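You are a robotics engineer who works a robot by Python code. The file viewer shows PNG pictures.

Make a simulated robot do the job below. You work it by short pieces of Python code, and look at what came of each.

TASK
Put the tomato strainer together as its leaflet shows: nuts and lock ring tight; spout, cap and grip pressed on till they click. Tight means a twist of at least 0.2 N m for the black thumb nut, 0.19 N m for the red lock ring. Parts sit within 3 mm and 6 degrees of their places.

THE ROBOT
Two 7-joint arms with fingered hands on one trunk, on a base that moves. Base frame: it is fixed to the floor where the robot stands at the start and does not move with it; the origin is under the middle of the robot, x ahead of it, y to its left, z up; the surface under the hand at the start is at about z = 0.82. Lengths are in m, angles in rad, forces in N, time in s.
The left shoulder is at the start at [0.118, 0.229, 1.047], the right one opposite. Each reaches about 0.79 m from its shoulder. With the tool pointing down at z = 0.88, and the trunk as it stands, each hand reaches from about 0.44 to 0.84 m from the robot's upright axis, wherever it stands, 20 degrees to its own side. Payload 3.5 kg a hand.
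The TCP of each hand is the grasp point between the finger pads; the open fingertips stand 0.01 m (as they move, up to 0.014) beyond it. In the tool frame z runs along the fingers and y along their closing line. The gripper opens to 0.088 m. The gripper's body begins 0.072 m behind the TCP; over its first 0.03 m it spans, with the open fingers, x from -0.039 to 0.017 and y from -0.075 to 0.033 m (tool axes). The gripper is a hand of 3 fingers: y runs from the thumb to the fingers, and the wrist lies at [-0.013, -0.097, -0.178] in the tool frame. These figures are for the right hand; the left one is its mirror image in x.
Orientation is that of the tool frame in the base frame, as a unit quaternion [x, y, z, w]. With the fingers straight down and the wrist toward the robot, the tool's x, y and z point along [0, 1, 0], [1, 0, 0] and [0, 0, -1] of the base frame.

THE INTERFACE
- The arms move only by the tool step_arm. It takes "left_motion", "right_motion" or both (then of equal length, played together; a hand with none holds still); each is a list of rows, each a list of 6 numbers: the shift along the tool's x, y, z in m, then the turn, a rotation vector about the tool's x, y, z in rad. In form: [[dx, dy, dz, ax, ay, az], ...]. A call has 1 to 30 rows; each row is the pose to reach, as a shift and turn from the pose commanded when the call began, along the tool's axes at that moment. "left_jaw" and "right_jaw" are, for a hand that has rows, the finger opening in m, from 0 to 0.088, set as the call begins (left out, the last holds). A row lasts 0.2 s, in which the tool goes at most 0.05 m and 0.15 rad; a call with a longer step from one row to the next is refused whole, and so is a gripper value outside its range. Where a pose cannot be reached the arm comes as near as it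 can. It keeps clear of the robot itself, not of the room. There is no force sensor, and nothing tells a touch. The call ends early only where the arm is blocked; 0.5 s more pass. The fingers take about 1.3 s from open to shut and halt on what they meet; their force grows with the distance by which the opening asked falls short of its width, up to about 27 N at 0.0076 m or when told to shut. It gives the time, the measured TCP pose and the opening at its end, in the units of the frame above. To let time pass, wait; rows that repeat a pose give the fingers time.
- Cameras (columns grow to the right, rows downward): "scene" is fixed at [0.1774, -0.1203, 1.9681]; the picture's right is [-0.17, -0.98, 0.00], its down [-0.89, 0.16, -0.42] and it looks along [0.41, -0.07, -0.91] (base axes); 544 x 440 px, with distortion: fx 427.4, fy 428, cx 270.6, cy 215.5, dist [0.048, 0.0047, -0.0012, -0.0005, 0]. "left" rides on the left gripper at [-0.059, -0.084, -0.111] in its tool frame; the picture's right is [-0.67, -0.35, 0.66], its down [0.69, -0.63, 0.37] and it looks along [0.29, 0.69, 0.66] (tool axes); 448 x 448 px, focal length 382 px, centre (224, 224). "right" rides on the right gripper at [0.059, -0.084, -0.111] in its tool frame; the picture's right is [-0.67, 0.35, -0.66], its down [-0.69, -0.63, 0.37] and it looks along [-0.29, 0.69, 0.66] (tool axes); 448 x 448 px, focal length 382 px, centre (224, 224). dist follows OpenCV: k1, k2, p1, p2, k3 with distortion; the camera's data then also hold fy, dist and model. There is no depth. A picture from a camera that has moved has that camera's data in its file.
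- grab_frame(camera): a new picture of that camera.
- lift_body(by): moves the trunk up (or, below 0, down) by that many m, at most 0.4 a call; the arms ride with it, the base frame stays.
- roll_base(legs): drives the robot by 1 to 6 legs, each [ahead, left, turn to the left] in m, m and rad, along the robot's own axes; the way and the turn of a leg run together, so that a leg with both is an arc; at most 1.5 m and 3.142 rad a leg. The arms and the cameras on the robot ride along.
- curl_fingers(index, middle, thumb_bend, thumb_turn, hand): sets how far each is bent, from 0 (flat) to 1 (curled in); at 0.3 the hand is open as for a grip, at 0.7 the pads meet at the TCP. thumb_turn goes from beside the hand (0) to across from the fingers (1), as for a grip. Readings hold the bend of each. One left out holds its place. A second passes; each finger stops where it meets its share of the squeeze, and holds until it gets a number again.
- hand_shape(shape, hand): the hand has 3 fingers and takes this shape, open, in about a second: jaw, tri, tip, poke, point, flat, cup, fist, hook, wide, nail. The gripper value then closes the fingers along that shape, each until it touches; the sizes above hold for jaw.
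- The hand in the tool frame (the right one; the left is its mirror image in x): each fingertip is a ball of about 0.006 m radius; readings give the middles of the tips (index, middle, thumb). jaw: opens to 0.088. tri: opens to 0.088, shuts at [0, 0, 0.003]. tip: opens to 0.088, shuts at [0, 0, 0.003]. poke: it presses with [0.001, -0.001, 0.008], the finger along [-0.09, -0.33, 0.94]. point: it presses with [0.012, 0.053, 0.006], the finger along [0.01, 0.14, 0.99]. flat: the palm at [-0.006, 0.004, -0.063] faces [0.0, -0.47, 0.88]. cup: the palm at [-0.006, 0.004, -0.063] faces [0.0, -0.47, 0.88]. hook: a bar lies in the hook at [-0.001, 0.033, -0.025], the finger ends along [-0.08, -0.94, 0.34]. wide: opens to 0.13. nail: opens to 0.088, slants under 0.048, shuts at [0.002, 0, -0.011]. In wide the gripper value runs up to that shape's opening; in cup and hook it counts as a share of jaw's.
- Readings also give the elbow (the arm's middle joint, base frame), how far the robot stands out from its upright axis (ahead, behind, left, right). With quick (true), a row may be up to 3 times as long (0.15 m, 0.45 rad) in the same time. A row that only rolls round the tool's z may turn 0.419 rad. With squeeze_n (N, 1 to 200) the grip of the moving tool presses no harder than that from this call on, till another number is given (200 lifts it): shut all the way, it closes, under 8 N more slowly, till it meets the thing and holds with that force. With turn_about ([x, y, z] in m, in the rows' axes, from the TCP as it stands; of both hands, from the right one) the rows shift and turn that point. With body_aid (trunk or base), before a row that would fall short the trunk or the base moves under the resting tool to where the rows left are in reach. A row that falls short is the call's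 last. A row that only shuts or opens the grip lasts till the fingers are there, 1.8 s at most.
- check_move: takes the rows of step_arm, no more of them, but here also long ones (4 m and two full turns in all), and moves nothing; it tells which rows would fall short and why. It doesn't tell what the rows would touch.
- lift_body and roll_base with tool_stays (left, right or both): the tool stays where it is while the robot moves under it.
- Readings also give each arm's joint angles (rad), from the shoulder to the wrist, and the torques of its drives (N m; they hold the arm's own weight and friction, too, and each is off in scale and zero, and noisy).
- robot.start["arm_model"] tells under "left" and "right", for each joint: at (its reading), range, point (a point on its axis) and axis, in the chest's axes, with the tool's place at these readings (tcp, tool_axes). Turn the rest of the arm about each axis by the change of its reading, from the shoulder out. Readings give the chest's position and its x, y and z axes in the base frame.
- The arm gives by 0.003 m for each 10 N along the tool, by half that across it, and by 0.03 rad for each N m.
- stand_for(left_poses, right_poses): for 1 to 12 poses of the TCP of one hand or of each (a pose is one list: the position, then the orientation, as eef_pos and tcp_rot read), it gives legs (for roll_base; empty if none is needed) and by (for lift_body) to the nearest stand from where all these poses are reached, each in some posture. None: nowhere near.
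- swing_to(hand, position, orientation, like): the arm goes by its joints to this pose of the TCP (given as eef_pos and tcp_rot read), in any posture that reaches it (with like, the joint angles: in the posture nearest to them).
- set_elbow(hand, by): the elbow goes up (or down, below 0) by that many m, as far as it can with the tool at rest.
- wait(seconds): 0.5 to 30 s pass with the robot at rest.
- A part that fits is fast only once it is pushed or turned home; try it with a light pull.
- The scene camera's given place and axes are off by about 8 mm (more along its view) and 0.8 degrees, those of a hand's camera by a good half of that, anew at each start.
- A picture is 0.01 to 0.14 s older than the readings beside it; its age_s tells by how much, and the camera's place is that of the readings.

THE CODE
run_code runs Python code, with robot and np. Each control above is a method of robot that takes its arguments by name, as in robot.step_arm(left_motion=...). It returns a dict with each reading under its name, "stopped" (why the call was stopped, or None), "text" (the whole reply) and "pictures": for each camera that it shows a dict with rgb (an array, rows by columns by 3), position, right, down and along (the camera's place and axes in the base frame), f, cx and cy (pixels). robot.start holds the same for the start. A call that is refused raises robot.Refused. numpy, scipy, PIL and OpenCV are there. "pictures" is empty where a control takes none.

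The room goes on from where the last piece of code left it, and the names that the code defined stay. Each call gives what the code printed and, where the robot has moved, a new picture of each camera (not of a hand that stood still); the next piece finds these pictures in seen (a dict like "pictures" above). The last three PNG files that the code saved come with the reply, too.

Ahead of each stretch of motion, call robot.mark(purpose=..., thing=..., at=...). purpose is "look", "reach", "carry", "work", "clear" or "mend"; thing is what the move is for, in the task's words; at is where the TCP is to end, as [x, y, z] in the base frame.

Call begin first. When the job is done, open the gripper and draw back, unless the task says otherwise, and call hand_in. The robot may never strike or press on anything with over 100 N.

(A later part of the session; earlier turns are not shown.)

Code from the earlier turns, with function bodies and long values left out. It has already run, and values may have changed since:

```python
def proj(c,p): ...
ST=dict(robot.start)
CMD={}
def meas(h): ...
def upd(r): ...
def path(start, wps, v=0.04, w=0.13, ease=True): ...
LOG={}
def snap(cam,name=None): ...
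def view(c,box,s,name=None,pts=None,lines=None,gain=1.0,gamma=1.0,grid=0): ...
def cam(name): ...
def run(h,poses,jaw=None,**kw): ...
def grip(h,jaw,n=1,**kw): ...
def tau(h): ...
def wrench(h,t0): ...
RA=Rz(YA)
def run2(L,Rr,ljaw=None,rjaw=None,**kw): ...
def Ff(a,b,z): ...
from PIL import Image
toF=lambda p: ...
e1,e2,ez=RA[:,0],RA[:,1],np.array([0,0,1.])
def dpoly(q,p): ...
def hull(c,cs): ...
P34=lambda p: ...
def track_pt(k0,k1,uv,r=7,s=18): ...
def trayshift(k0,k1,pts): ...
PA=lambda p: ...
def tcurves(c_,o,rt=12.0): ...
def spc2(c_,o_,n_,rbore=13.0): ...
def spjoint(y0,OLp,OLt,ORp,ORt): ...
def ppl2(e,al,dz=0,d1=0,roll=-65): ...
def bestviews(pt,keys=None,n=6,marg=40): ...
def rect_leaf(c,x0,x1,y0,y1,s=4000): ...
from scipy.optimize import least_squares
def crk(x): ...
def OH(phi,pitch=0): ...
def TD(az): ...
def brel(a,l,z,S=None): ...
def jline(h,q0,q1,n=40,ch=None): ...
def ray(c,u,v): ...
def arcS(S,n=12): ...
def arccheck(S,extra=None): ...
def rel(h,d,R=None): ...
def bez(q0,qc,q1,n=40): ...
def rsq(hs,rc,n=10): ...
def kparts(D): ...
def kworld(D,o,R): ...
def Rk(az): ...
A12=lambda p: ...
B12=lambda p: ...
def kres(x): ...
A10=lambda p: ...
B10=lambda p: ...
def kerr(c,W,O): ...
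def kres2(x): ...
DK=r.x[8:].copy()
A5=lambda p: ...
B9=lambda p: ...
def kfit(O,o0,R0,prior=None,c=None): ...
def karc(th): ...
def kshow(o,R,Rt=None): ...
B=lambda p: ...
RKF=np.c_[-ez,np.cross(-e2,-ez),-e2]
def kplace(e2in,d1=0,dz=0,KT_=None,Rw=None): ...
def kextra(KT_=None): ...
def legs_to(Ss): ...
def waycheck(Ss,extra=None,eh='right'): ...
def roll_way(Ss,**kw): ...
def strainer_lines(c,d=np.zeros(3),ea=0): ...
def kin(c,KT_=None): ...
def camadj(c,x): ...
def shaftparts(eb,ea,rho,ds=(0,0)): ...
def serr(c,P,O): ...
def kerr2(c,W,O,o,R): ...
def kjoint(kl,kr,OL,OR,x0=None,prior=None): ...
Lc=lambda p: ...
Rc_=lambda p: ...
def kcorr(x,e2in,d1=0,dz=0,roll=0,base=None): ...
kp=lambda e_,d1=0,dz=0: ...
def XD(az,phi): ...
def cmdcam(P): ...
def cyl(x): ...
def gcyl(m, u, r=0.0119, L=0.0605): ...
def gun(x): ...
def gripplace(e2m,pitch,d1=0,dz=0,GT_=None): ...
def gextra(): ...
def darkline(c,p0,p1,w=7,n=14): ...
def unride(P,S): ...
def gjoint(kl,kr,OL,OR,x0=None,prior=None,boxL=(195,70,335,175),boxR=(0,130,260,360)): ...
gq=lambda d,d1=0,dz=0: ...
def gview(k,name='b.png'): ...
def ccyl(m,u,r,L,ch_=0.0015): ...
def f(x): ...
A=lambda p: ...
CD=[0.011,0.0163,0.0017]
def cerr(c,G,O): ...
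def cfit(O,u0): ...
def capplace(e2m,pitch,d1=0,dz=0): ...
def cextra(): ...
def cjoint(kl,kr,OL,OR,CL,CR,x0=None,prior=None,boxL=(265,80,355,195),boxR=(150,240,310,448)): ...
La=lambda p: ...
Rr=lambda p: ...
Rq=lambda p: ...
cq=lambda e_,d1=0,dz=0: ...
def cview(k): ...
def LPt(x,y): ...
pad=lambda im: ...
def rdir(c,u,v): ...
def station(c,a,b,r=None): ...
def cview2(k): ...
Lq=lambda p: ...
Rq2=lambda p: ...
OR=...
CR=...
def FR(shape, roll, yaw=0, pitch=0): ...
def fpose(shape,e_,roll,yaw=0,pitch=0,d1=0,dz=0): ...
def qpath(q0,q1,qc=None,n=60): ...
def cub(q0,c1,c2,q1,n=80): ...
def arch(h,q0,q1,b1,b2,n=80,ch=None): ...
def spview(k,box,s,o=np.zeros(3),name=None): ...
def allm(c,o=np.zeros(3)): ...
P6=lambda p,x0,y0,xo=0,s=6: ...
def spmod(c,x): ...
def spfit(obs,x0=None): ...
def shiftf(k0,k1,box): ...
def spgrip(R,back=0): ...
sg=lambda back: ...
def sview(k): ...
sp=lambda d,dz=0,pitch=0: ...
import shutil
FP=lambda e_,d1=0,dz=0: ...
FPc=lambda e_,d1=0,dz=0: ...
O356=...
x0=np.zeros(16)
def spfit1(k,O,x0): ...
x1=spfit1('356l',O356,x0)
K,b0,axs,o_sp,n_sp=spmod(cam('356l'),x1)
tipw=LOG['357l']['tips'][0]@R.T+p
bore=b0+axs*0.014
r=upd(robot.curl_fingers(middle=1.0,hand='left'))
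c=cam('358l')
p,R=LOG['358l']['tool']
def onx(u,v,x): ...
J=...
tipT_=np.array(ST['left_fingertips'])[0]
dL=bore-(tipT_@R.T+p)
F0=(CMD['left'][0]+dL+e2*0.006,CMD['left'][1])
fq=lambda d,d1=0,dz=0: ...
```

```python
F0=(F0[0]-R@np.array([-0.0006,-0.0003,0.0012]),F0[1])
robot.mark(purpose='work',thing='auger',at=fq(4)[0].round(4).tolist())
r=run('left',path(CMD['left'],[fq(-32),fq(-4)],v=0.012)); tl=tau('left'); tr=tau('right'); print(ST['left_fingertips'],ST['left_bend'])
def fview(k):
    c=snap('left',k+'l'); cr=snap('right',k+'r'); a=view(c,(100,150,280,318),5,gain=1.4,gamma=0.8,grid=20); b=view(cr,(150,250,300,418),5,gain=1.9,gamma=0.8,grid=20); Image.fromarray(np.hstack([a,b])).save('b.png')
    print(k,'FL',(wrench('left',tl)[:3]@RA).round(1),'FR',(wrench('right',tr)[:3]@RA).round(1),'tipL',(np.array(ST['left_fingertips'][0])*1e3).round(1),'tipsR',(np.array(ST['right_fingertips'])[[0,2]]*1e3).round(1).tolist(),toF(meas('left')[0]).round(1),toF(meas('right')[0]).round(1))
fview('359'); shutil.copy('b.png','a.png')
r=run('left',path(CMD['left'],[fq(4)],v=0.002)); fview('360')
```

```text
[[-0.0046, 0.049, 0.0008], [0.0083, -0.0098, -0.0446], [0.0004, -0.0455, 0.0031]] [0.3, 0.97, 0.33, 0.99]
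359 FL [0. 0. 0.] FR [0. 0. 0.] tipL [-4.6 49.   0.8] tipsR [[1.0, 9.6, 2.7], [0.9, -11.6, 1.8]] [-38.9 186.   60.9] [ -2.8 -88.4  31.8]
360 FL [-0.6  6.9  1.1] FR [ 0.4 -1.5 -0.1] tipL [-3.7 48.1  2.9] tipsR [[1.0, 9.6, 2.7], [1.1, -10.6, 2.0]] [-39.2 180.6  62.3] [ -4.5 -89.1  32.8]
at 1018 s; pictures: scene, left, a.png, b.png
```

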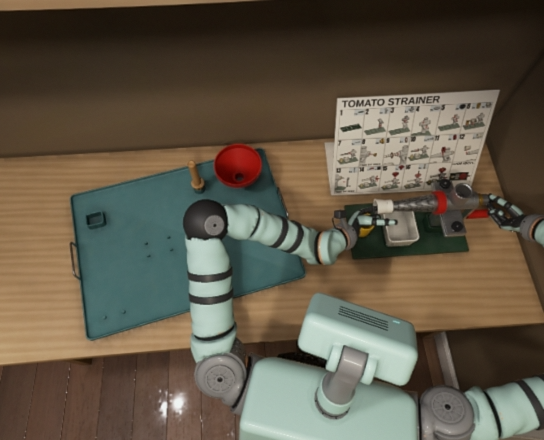

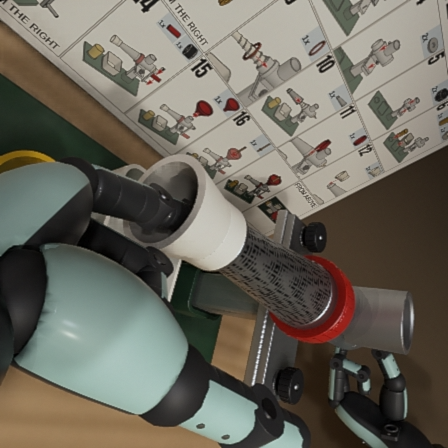

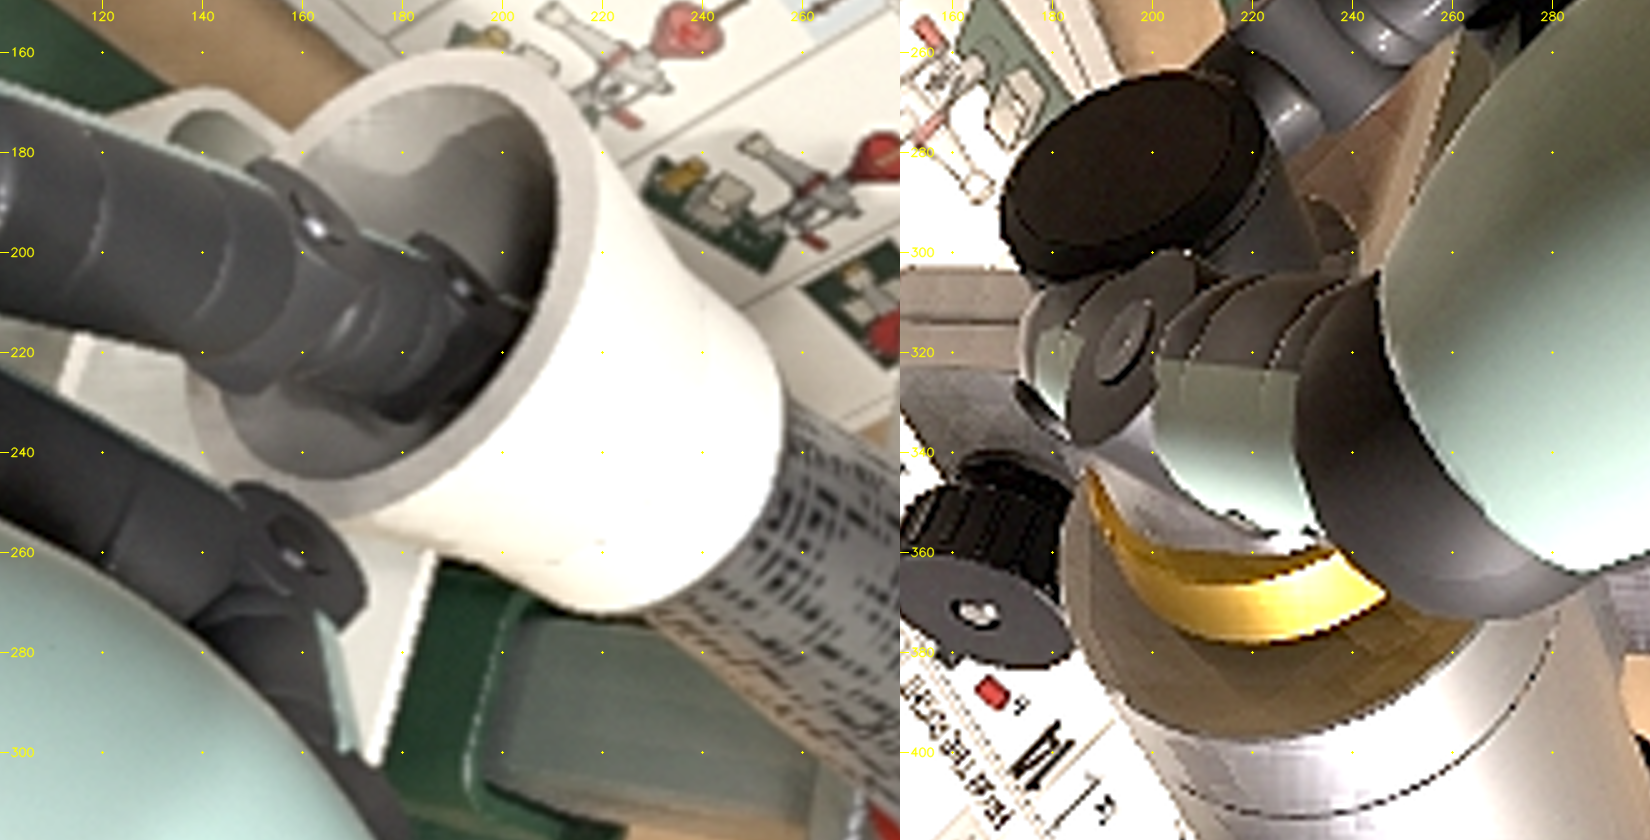

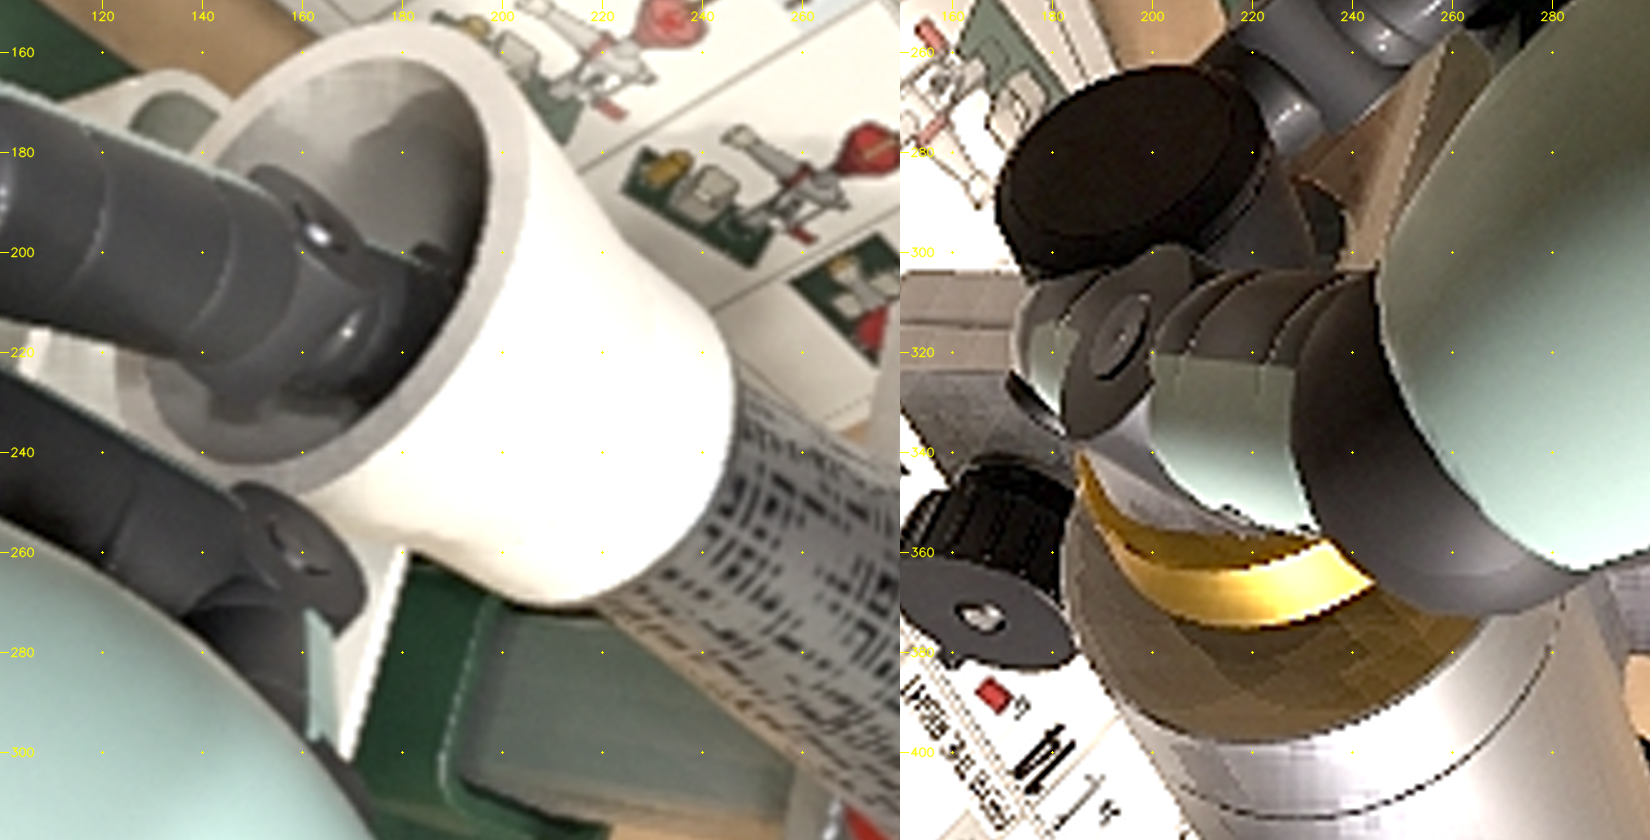

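```python
robot.mark(purpose='work',thing='cap',at=cq(-74,-0.7,0.7)[0].round(4).tolist())
L=path(CMD['left'],[fq(7)],v=0.001,ease=False); Rr=path(CMD['right'],[cq(-74.5,-0.7,0.7)],v=0.001,ease=False)
r=run2(L,Rr); fview('361')
```

```text
left t 1019.8 pos [ 0.5537 -0.4869  1.019 ] err [-0.1858  2.1622 -1.8258] rot err [ 0.0484 -0.1792  0.6366] gap 0.0806 
   q [2.478, 0.867, -2.018, 2.126, 0.358, -0.789, -1.609] tau [11.63, -0.61, 4.99, -2.03, -0.46, 0.4, -0.1]
right t 1019.8 pos [ 0.5588 -0.7561  0.9904] err [ 0.465  -3.4861  0.5946] rot err [-0.0448 -0.0381 -0.0836] gap 0.0101 
   q [1.525, 1.6, -1.059, 1.543, -1.255, 1.061, -0.836] tau [8.05, 3.61, 5.18, 1.53, 1.02, 0.5, -0.31]
361 FL [-0.5 11.4  4.5] FR [-4.2 -3.5  0.5] tipL [-3.5 50.4  2. ] tipsR [[0.9, 8.2, 3.3], [2.7, -12.6, 1.7]] [-38.5 178.5  62. ] [ -4.1 -88.6  33.4]
at 1020 s; pictures: scene, b.png
```

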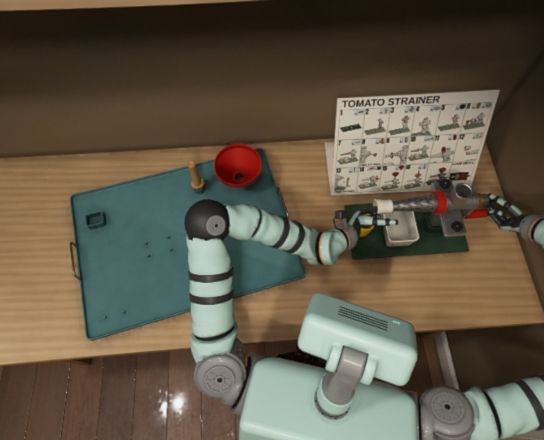

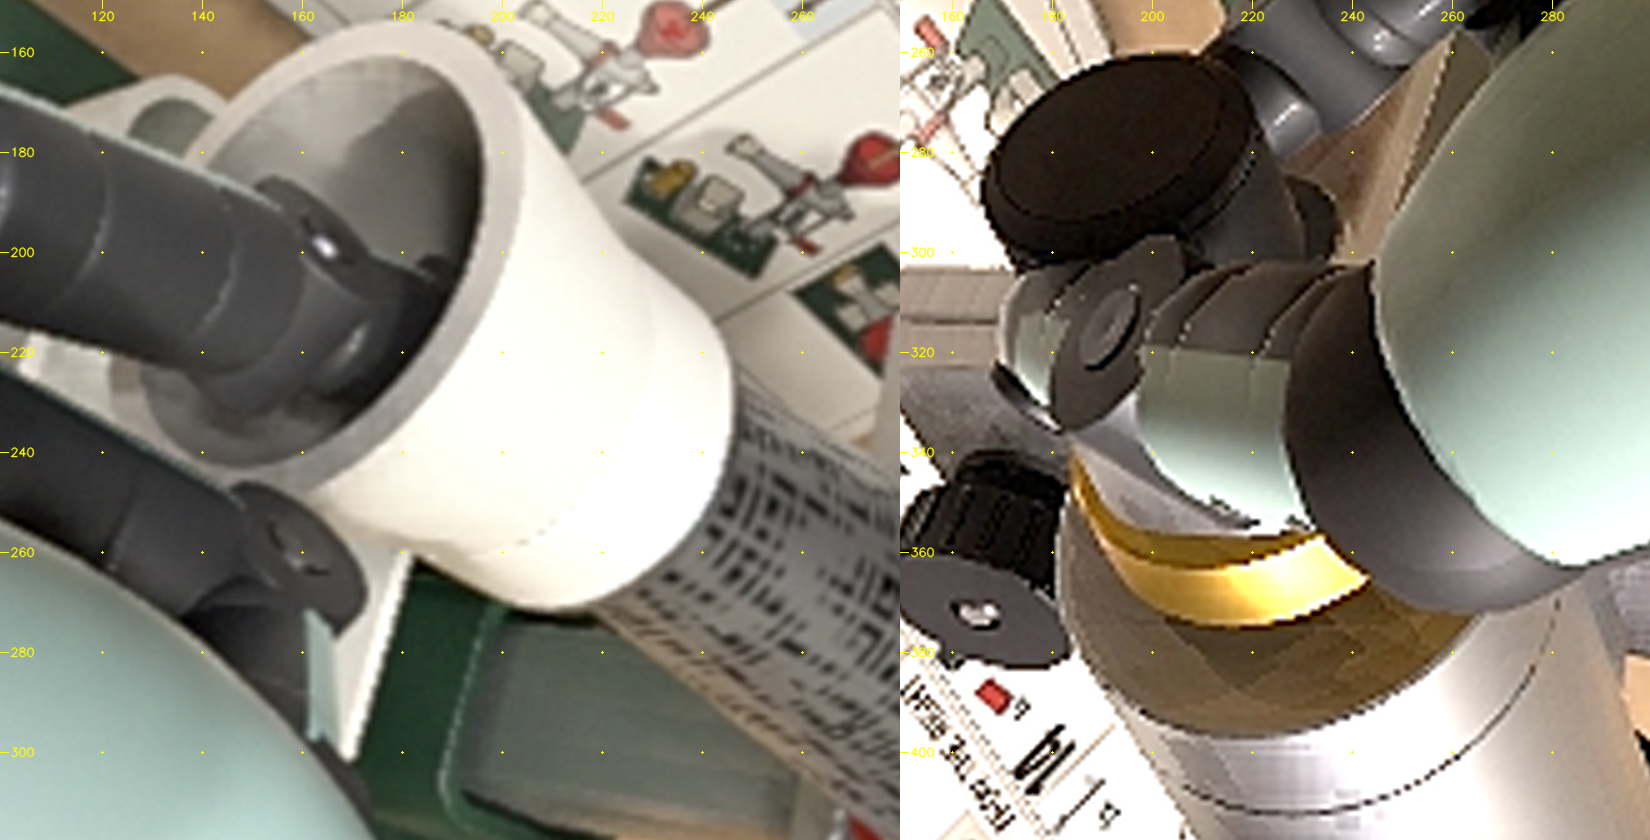

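```python
a=view(LOG['361r'],(155,250,295,420),5.2,gain=2.6,gamma=0.7,grid=10); b=view(LOG['361l'],(112,145,262,315),5.2,gain=1.0,gamma=1.1,grid=10)
Image.fromarray(np.hstack([a,b])).save('a.png'); print(a.shape)
ims=[]
for k in ['349l','356l','359l','360l','361l']:
    c=cam(k); u,v=np.ravel(proj(c,Ff(0,-85,33))); print(k,u,v)
view(LOG['361l'],(310,330,420,448),7,'b.png',gain=2.5,gamma=0.8,grid=10);
```

```text
(884, 728, 3)
349l 381.61582271189855 324.107976728911
356l 372.97674947153394 332.6234281454937
359l 360.6205346284181 329.13539114056044
360l 358.05095459978133 328.6481139651274
361l 358.0957929265153 330.92954150415915
at 1020 s; pictures: a.png, b.png
```

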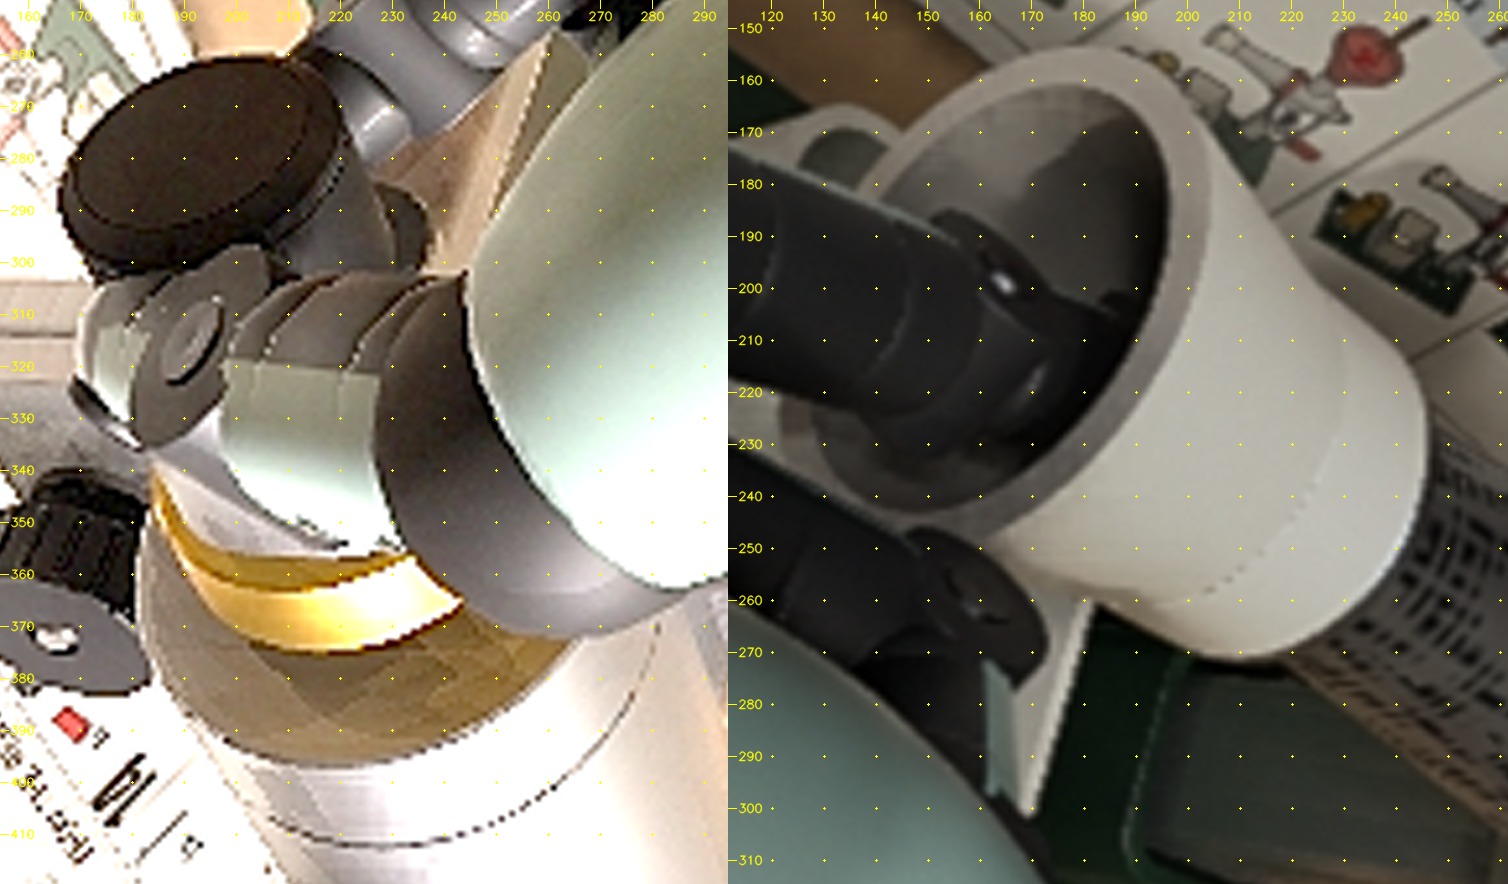

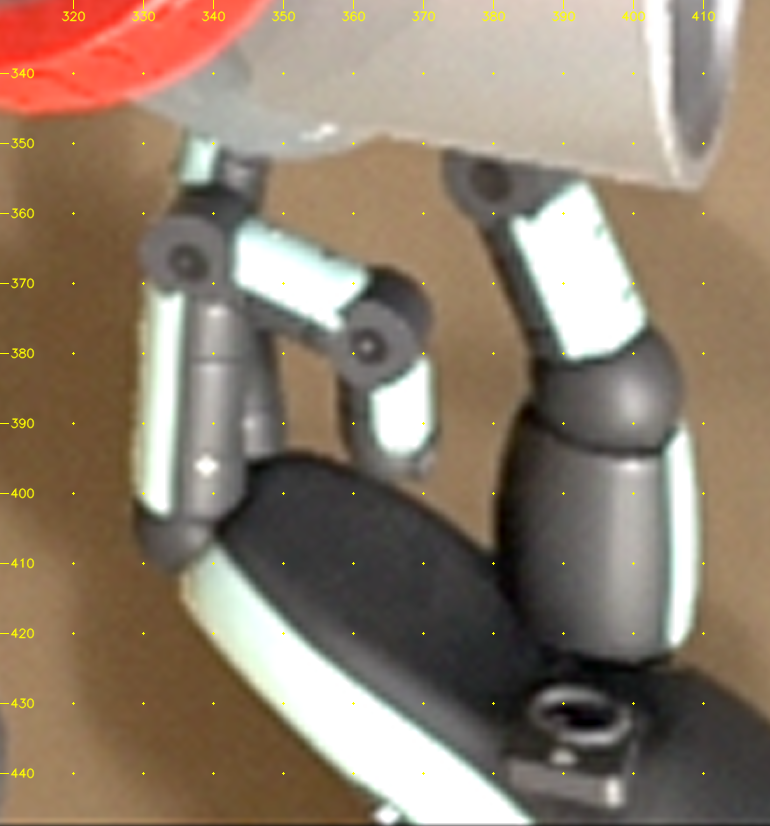

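```python
def rfit(k,O,C_,box=(155,250,295,420),s=5.2,show_=True):
    cr=cam(k)
    def un(x):
        u=RA@np.array([np.radians(x[3]),1,np.radians(x[4])]); u/=np.linalg.norm(u)
        G=ccyl(Ff(x[0],x[1],33+x[2]),u,10.7e-3,15.9e-3,CD[2]); P=shaftparts(x[5],3,0); W=kworld(DK,Ff(0,x[6],33-0.5),RKF); return G,P,W
    def f(x):
        G,P,W=un(x); b=camadj(cr,x[7:13]); o=[serr(b,P,O)]
        if C_: o.append(cerr(b,G,C_))
        if any(k in O for k in('bot','top','arm')): o.append(kerr(b,W,O))
        return np.r_[np.concatenate(o),x[0]*1.5,(x[2]+0.25)*1.5,x[3:5]*0.15,(x[1]+78)*0.02,(x[5]+52.2)*0.05,(x[6]+59.6)*0.05,x[7:10]*0.12,(x[10:13]-[-0.2,-0.05,0])*1.5]
    r=least_squares(f,np.r_[0,-78,0,0,0,-53,-61,np.zeros(6)],loss='soft_l1',f_scale=0.6); x=r.x; sd=np.sqrt(np.diag(np.linalg.inv(r.jac.T@r.jac)))*0.4
    print(k,'rms %.2f'%r.fun.std(),'cap mouth',x[:3].round(1),sd[:3].round(1),'axis',x[3:5].round(1),sd[3:5].round(1),'flange inner %.1f hub inner %.1f outer %.1f'%(x[5],x[6],x[6]-DK[2]),sd[5:7].round(1),'cam',x[7:].round(1))
    if show_:
        G,P,W=un(x); b=camadj(cr,x[7:13]); view(cr,box,s,'b.png',gain=2.2,gamma=0.75,lines=[hull(b,G),proj(b,G[1]),proj(b,G[2])]+[(proj(b,v),1) for k,v in P.items() if k in('fi','fo','back','gro')]+[(proj(b,W[k]),2) for k in('top','bot')])
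    return x
Q5=lambda p:P6(p,155,250,0,5.2)
O={k:Q5(v) for k,v in dict(back=[(137,560),(140,640),(165,700),(240,750),(340,767),(450,742),(530,685),(570,640)],gro=[(265,818),(330,840),(400,846),(480,830),(560,785),(620,715),(657,640)],fi=[(220,615),(270,645),(330,652),(400,640),(455,610)],fo=[(200,555),(240,583),(290,591),(350,582),(400,565)],top=[(185,520),(230,550),(300,558),(380,555)]).items()}
C_={k:Q5(v) for k,v in dict(sil=[(250,55),(170,75),(100,125),(60,190),(62,230),(90,275),(310,62),(345,110),(370,170),(392,235),(394,262)],top=[(305,95),(300,140),(265,185),(205,220),(140,235),(90,225),(72,195)]).items()}
rfit('342r',OR,CR,show_=False)
O['bot']=O.pop('top'); 
try: rfit('361r',O,C_)
except Exception as e: print(e)
P52=lambda p:P6(p,112,145,728,5.2)
O361={k:P52(v) for k,v in dict(top=[(1080,45),(1150,62),(1195,115),(1211,200),(1200,290),(1160,390),(1090,475),(1000,533),(780,420),(800,480),(880,165),(950,95),(1010,60)],inn=[(1080,86),(1135,110),(1165,165),(1168,240),(1140,335),(1080,430),(1000,492),(925,513),(860,495),(820,430),(890,200),(950,135),(1010,100)],cone=[(1215,130),(1270,220),(1320,280),(1020,555),(1080,595)],neck=[(1380,335),(1420,390),(1428,460),(1405,540),(1355,610),(1290,652),(1240,660),(1180,645),(1130,620)],gr=[(1210,591),(1245,573),(1298,505)]).items()}
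x1=spfit1('361l',O361,np.r_[0,0.3,np.zeros(8)]); K,b0_,axs_,_,_=spmod(cam('361l'),x1); p,R=LOG['361l']['tool']
print('ball front rel. screen end',(RA.T@((np.array([-0.004,0.049,0.002])@R.T+p)-(b0_+axs_*0.014))*1e3-[0,6,0]).round(1))
```

```text
342r rms 0.74 cap mouth [  0.3 -95.1  -0.1] [0.2 0.6 0.3] axis [-1.   0.5] [0.6 0.7] flange inner -53.7 hub inner -60.8 outer -76.5 [0.3 0.4] cam [ 2.5  2.2  0.2 -0.2 -0.1  0.2]
361r rms 0.72 cap mouth [  0.2 -79.6   0.1] [0.2 0.6 0.3] axis [-2.   0.2] [0.7 0.7] flange inner -57.1 hub inner -63.0 outer -78.8 [0.3 0.3] cam [ 2.6  5.5 -2.4 -0.2 -0.   0. ]
rms 0.98 spout axis [-0.2 -0.6] [0.2 0.2] bead off [-1.7  1.3 -0.9] [0.3 0.2 0.3] screen axis [ 0.5 -0.8]
ball front rel. screen end [ 1.2 -5.1 -0.7]
at 1020 s; pictures: b.png
```

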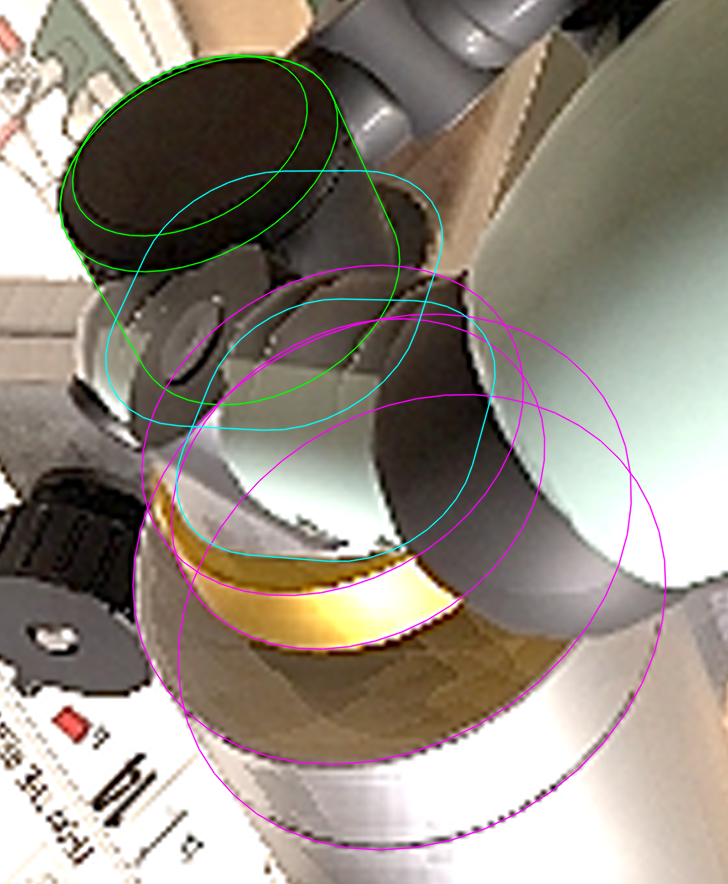

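```python
robot.mark(purpose='work',thing='cap',at=cq(-83,-0.7,0.7)[0].round(4).tolist())
L=path(CMD['left'],[fq(3.5)],v=0.0015,ease=False); Rr=path(CMD['right'],[cq(-77.5,-0.7,0.7)],v=0.0013,ease=False)
r=run2(L,Rr); fview('362'); shutil.copy('b.png','a.png'); tr0=tau('right')
L=path(CMD['left'],[fq(-1)],v=0.0015,ease=False); Rr=path(CMD['right'],[cq(-83,-0.7,0.4)],v=0.0014,ease=False)
r=run2(L,Rr); fview('363')
```

```text
left t 1021.1 pos [ 0.5538 -0.4865  1.0187] err [-0.4669 -0.917  -2.1258] rot err [0.1015 0.1435 0.1023] gap 0.0771 
   q [2.477, 0.88, -2.016, 2.133, 0.349, -0.782, -1.609] tau [12.06, 2.92, 5.73, -2.59, -0.66, -0.29, -0.07]
right t 1021.1 pos [ 0.5596 -0.7567  0.99  ] err [ 1.5916 -1.104   0.1946] rot err [-0.0221  0.1441 -0.131 ] gap 0.0114 
   q [1.525, 1.602, -1.058, 1.539, -1.253, 1.07, -0.845] tau [8.26, 7.68, 5.8, 0.19, 0.61, -0.38, -0.15]
362 FL [-0.3  3.2 -0.3] FR [ 0.7 -0.9 -0.6] tipL [-3.7 47.3  2.6] tipsR [[1.9, 9.7, 3.0], [1.8, -10.9, 1.8]] [-38.4 178.9  61.7] [ -3.2 -89.1  33. ]
left t 1022.2 pos [ 0.5526 -0.4801  1.0195] err [-2.1568  1.0097 -1.3258] rot err [-0.1097  0.1578  0.1892] gap 0.0752 
   q [2.473, 0.897, -2.016, 2.147, 0.337, -0.778, -1.611] tau [11.47, 3.13, 4.58, -2.56, -0.37, -0.32, -0.09]
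right t 1022.2 pos [ 0.558  -0.7614  0.9885] err [ 0.5904 -0.3367 -1.0054] rot err [ 0.0468  0.0953 -0.0879] gap 0.0116 
   q [1.518, 1.599, -1.058, 1.52, -1.244, 1.075, -0.866] tau [7.18, 7.59, 5.05, -0.29, 0.03, -0.31, -0.02]
363 FL [-1.   1.7  1. ] FR [-0.9 -0.   0.5] tipL [-3.4 45.   3.7] tipsR [[1.8, 8.7, 4.0], [2.0, -12.6, 1.7]] [-40.3 185.1  62.5] [ -4.3 -93.9  31.5]
at 1022 s; pictures: scene, right, left, a.png, b.png
```

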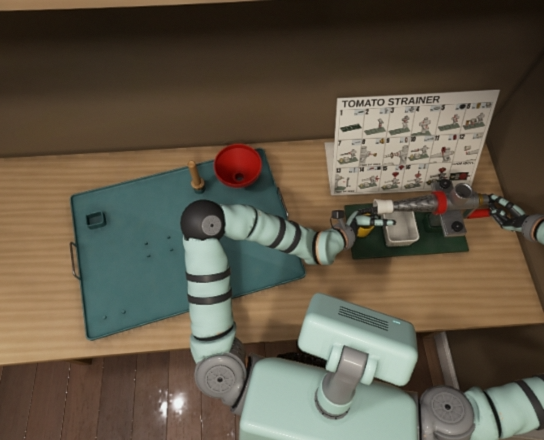

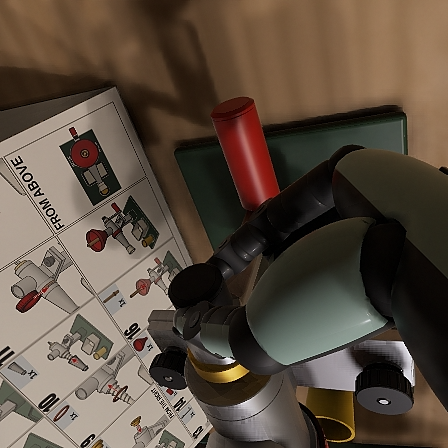

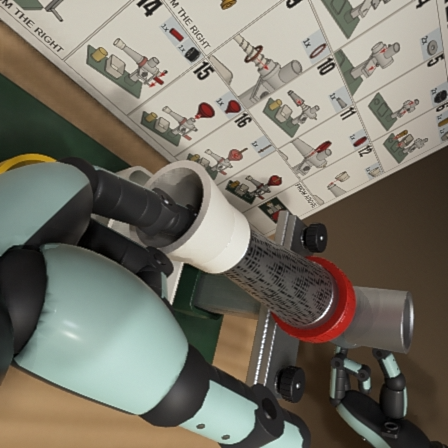

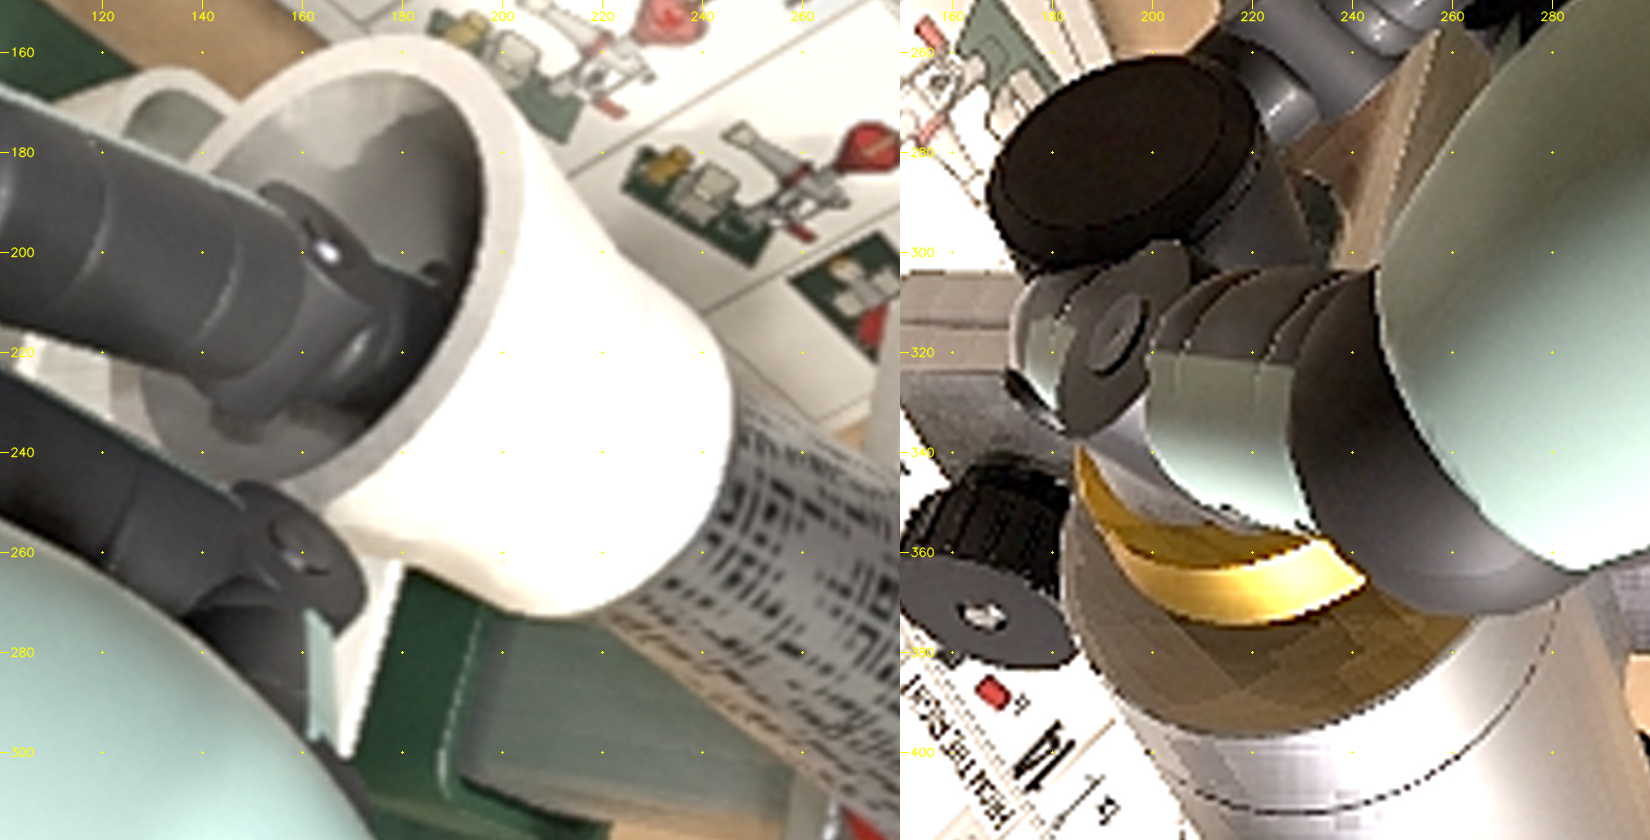

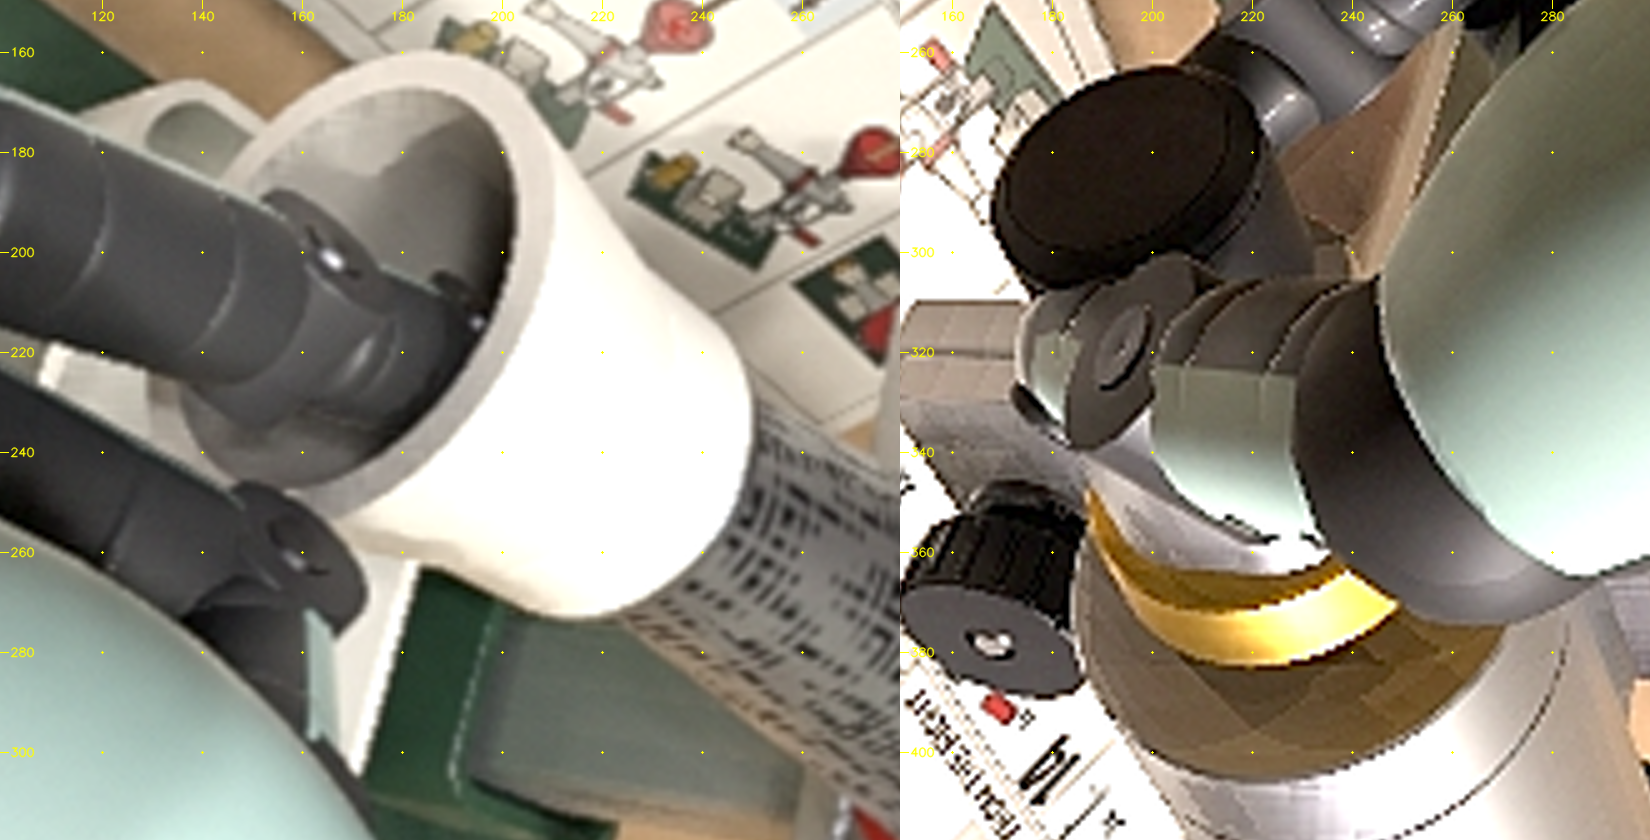

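```python
robot.mark(purpose='mend',thing='cap',at=cq(-83.5,-1.2,0.7)[0].round(4).tolist())
L=path(CMD['left'],[fq(3)],v=0.002,ease=False); Rr=path(CMD['right'],[cq(-78.3,-0.7,0.7)],v=0.002,ease=False)
r=run2(L,Rr,squeeze_n=8)
r=grip('right',0.034)
r=run('right',path(CMD['right'],[cq(-83.5,-1.2,0.7)],v=0.003))
fview('364'); view(LOG['364r'],(155,250,295,420),5.2,'a.png',gain=2.6,gamma=0.7,grid=10);
```

```text
left t 1023.2 pos [ 0.5534 -0.4854  1.0181] err [-0.9213 -0.314  -2.7258] rot err [-0.0417  0.1261  0.2198] gap 0.0752 
   q [2.471, 0.883, -2.014, 2.133, 0.342, -0.778, -1.609] tau [12.46, 2.49, 4.57, -2.34, -0.35, -0.38, -0.08]
right t 1023.2 pos [ 0.5591 -0.7563  0.9875] err [ 1.1787  0.0913 -2.3054] rot err [ 0.0197 -0.0811 -0.1324] gap 0.0117 
   q [1.522, 1.6, -1.056, 1.536, -1.253, 1.068, -0.845] tau [7.66, 8.04, 5.49, -0.06, 0.37, -0.42, -0.02]
right t 1024.6 pos [ 0.5591 -0.7559  0.9875] err [ 1.1787  0.4913 -2.3054] rot err [ 0.0039  0.0308 -0.0191] gap 0.0328 
   q [1.522, 1.599, -1.056, 1.536, -1.253, 1.068, -0.845] tau [7.79, 8.12, 5.22, -0.36, 0.14, -0.35, -0.05]
tips [[0.0002, 0.0222, 0.0033], [-0.0072, -0.0042, -0.0403], [0.0004, -0.0226, 0.003]] bend [0.55, 0.94, 0.55, 1.0]
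364 FL [-0.7  4.2  0.9] FR [ 1.4 -0.  -0.1] tipL [-3.4 45.   3.7] tipsR [[0.2, 22.2, 3.3], [-0.3, -22.9, 1.9]] [-38.9 179.9  61.1] [ -4.6 -94.   30.9]
at 1026 s; pictures: scene, right, left, b.png, a.png
```

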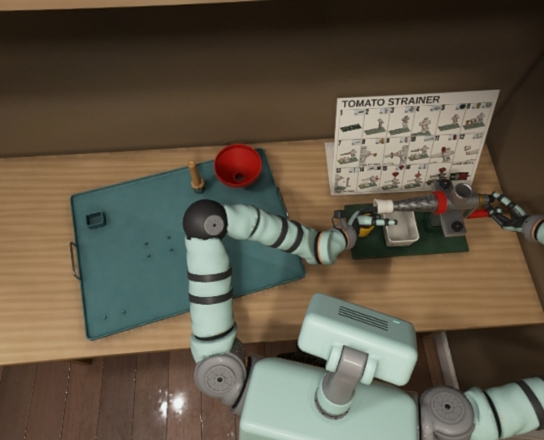

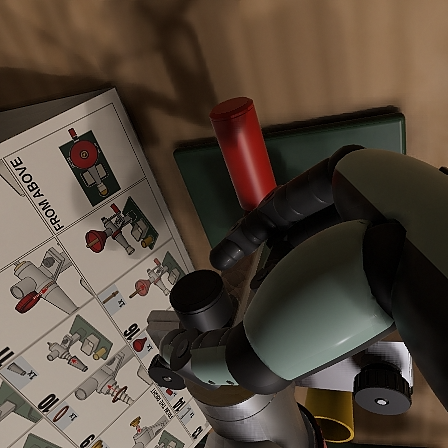

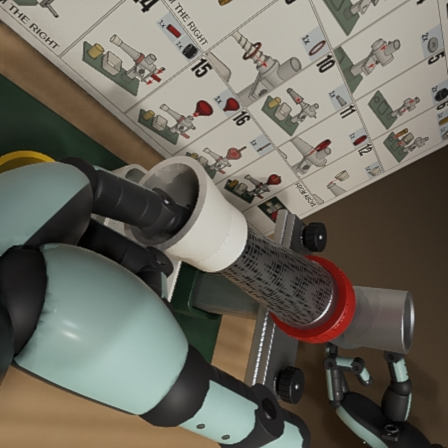

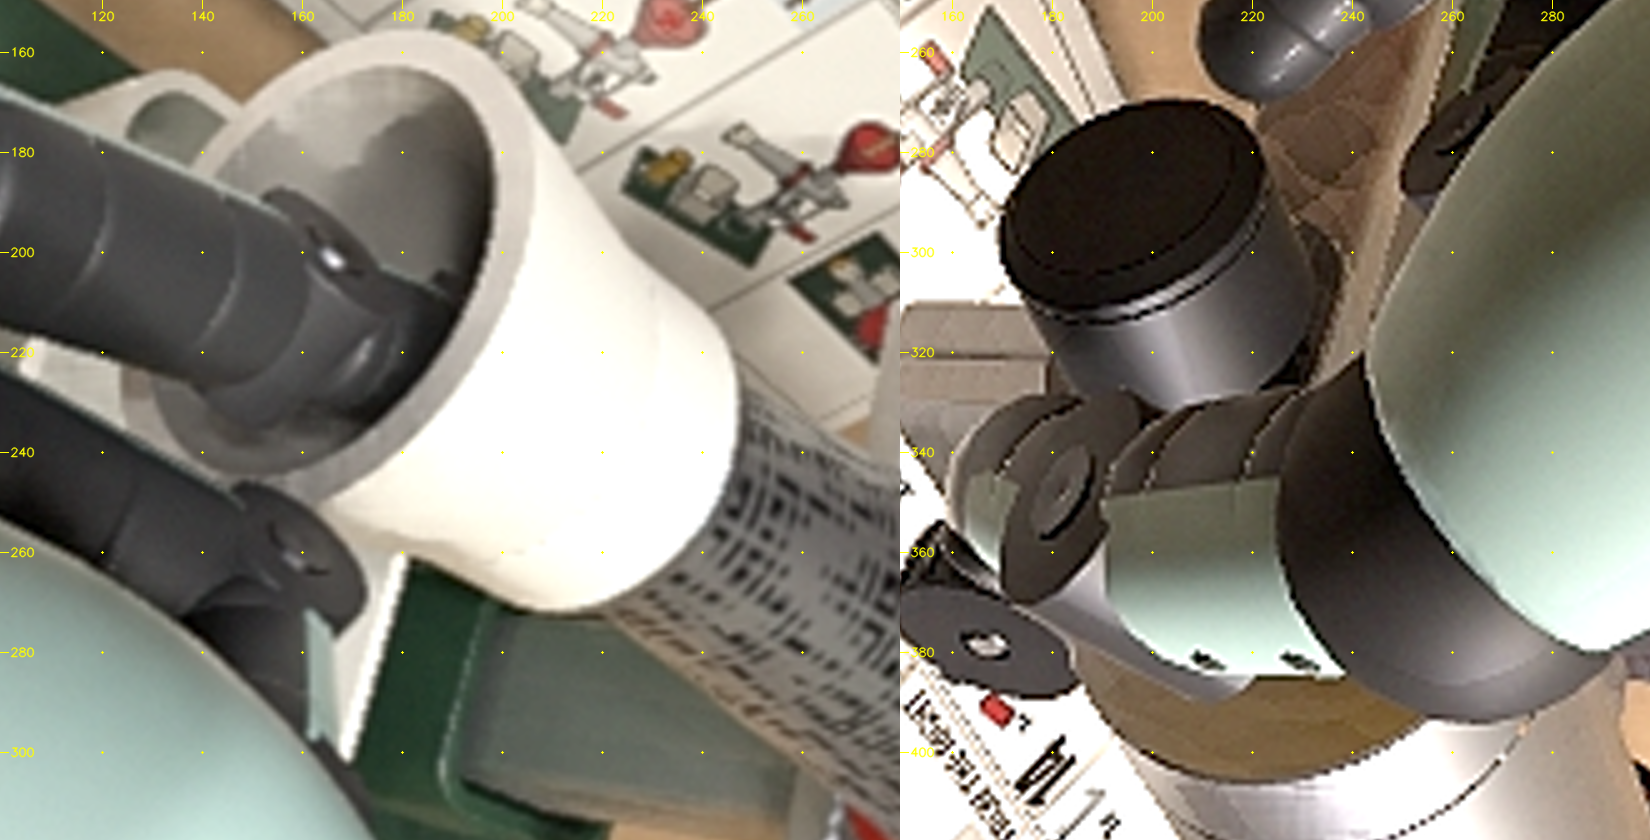

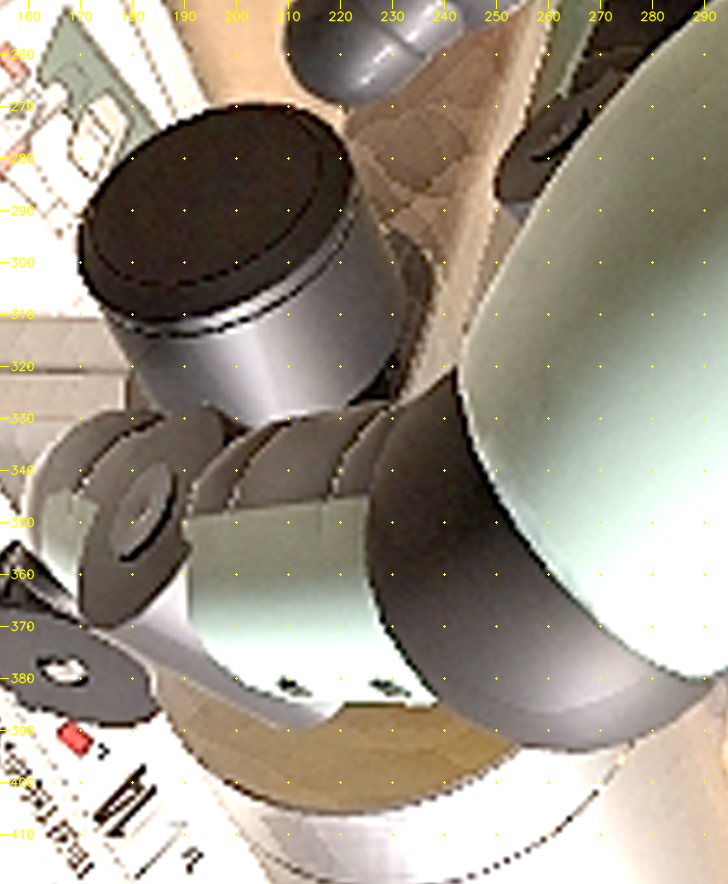

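```python
O={k:Q5(v) for k,v in dict(back=[(160,715),(210,775),(300,812),(400,808),(490,765)],gro=[(290,862),(380,884),(480,872),(560,830),(630,750)]).items()}
C_={k:Q5(v) for k,v in dict(sil=[(265,102),(190,118),(120,165),(80,235),(85,290),(110,335),(150,400),(330,130),(355,190),(385,250),(403,310),(390,360),(350,400)],top=[(320,160),(300,215),(250,262),(185,287),(120,280)]).items()}
x=rfit('364r',O,C_)
p,R=LOG['364r']['tool']; padj=p+RA@x[7:10]*1e-3
for nm,t in (('index',[0,0.0107+0.002,0.003]),('thumb',[0,-0.0107-0.006,0.002]),('mid',[0,-0.002,0.003])):
    print(nm,(toF(padj+R@np.array(t))-[x[0],x[1],33+x[2]]).round(1))
```

```text
364r rms 0.51 cap mouth [ -0.2 -81.4  -0.5] [0.2 0.7 0.3] axis [-0.6 -0.2] [0.6 0.6] flange inner -52.2 hub inner -59.6 outer -75.3 [8. 8.] cam [ 1.1  3.1 -0.2 -0.1 -0.1  0. ]
index [ -1.8  -8.2 -14.8]
thumb [-0.1 -8.3 14.6]
mid [-0.5 -8.  -0.1]
at 1026 s; pictures: b.png
```

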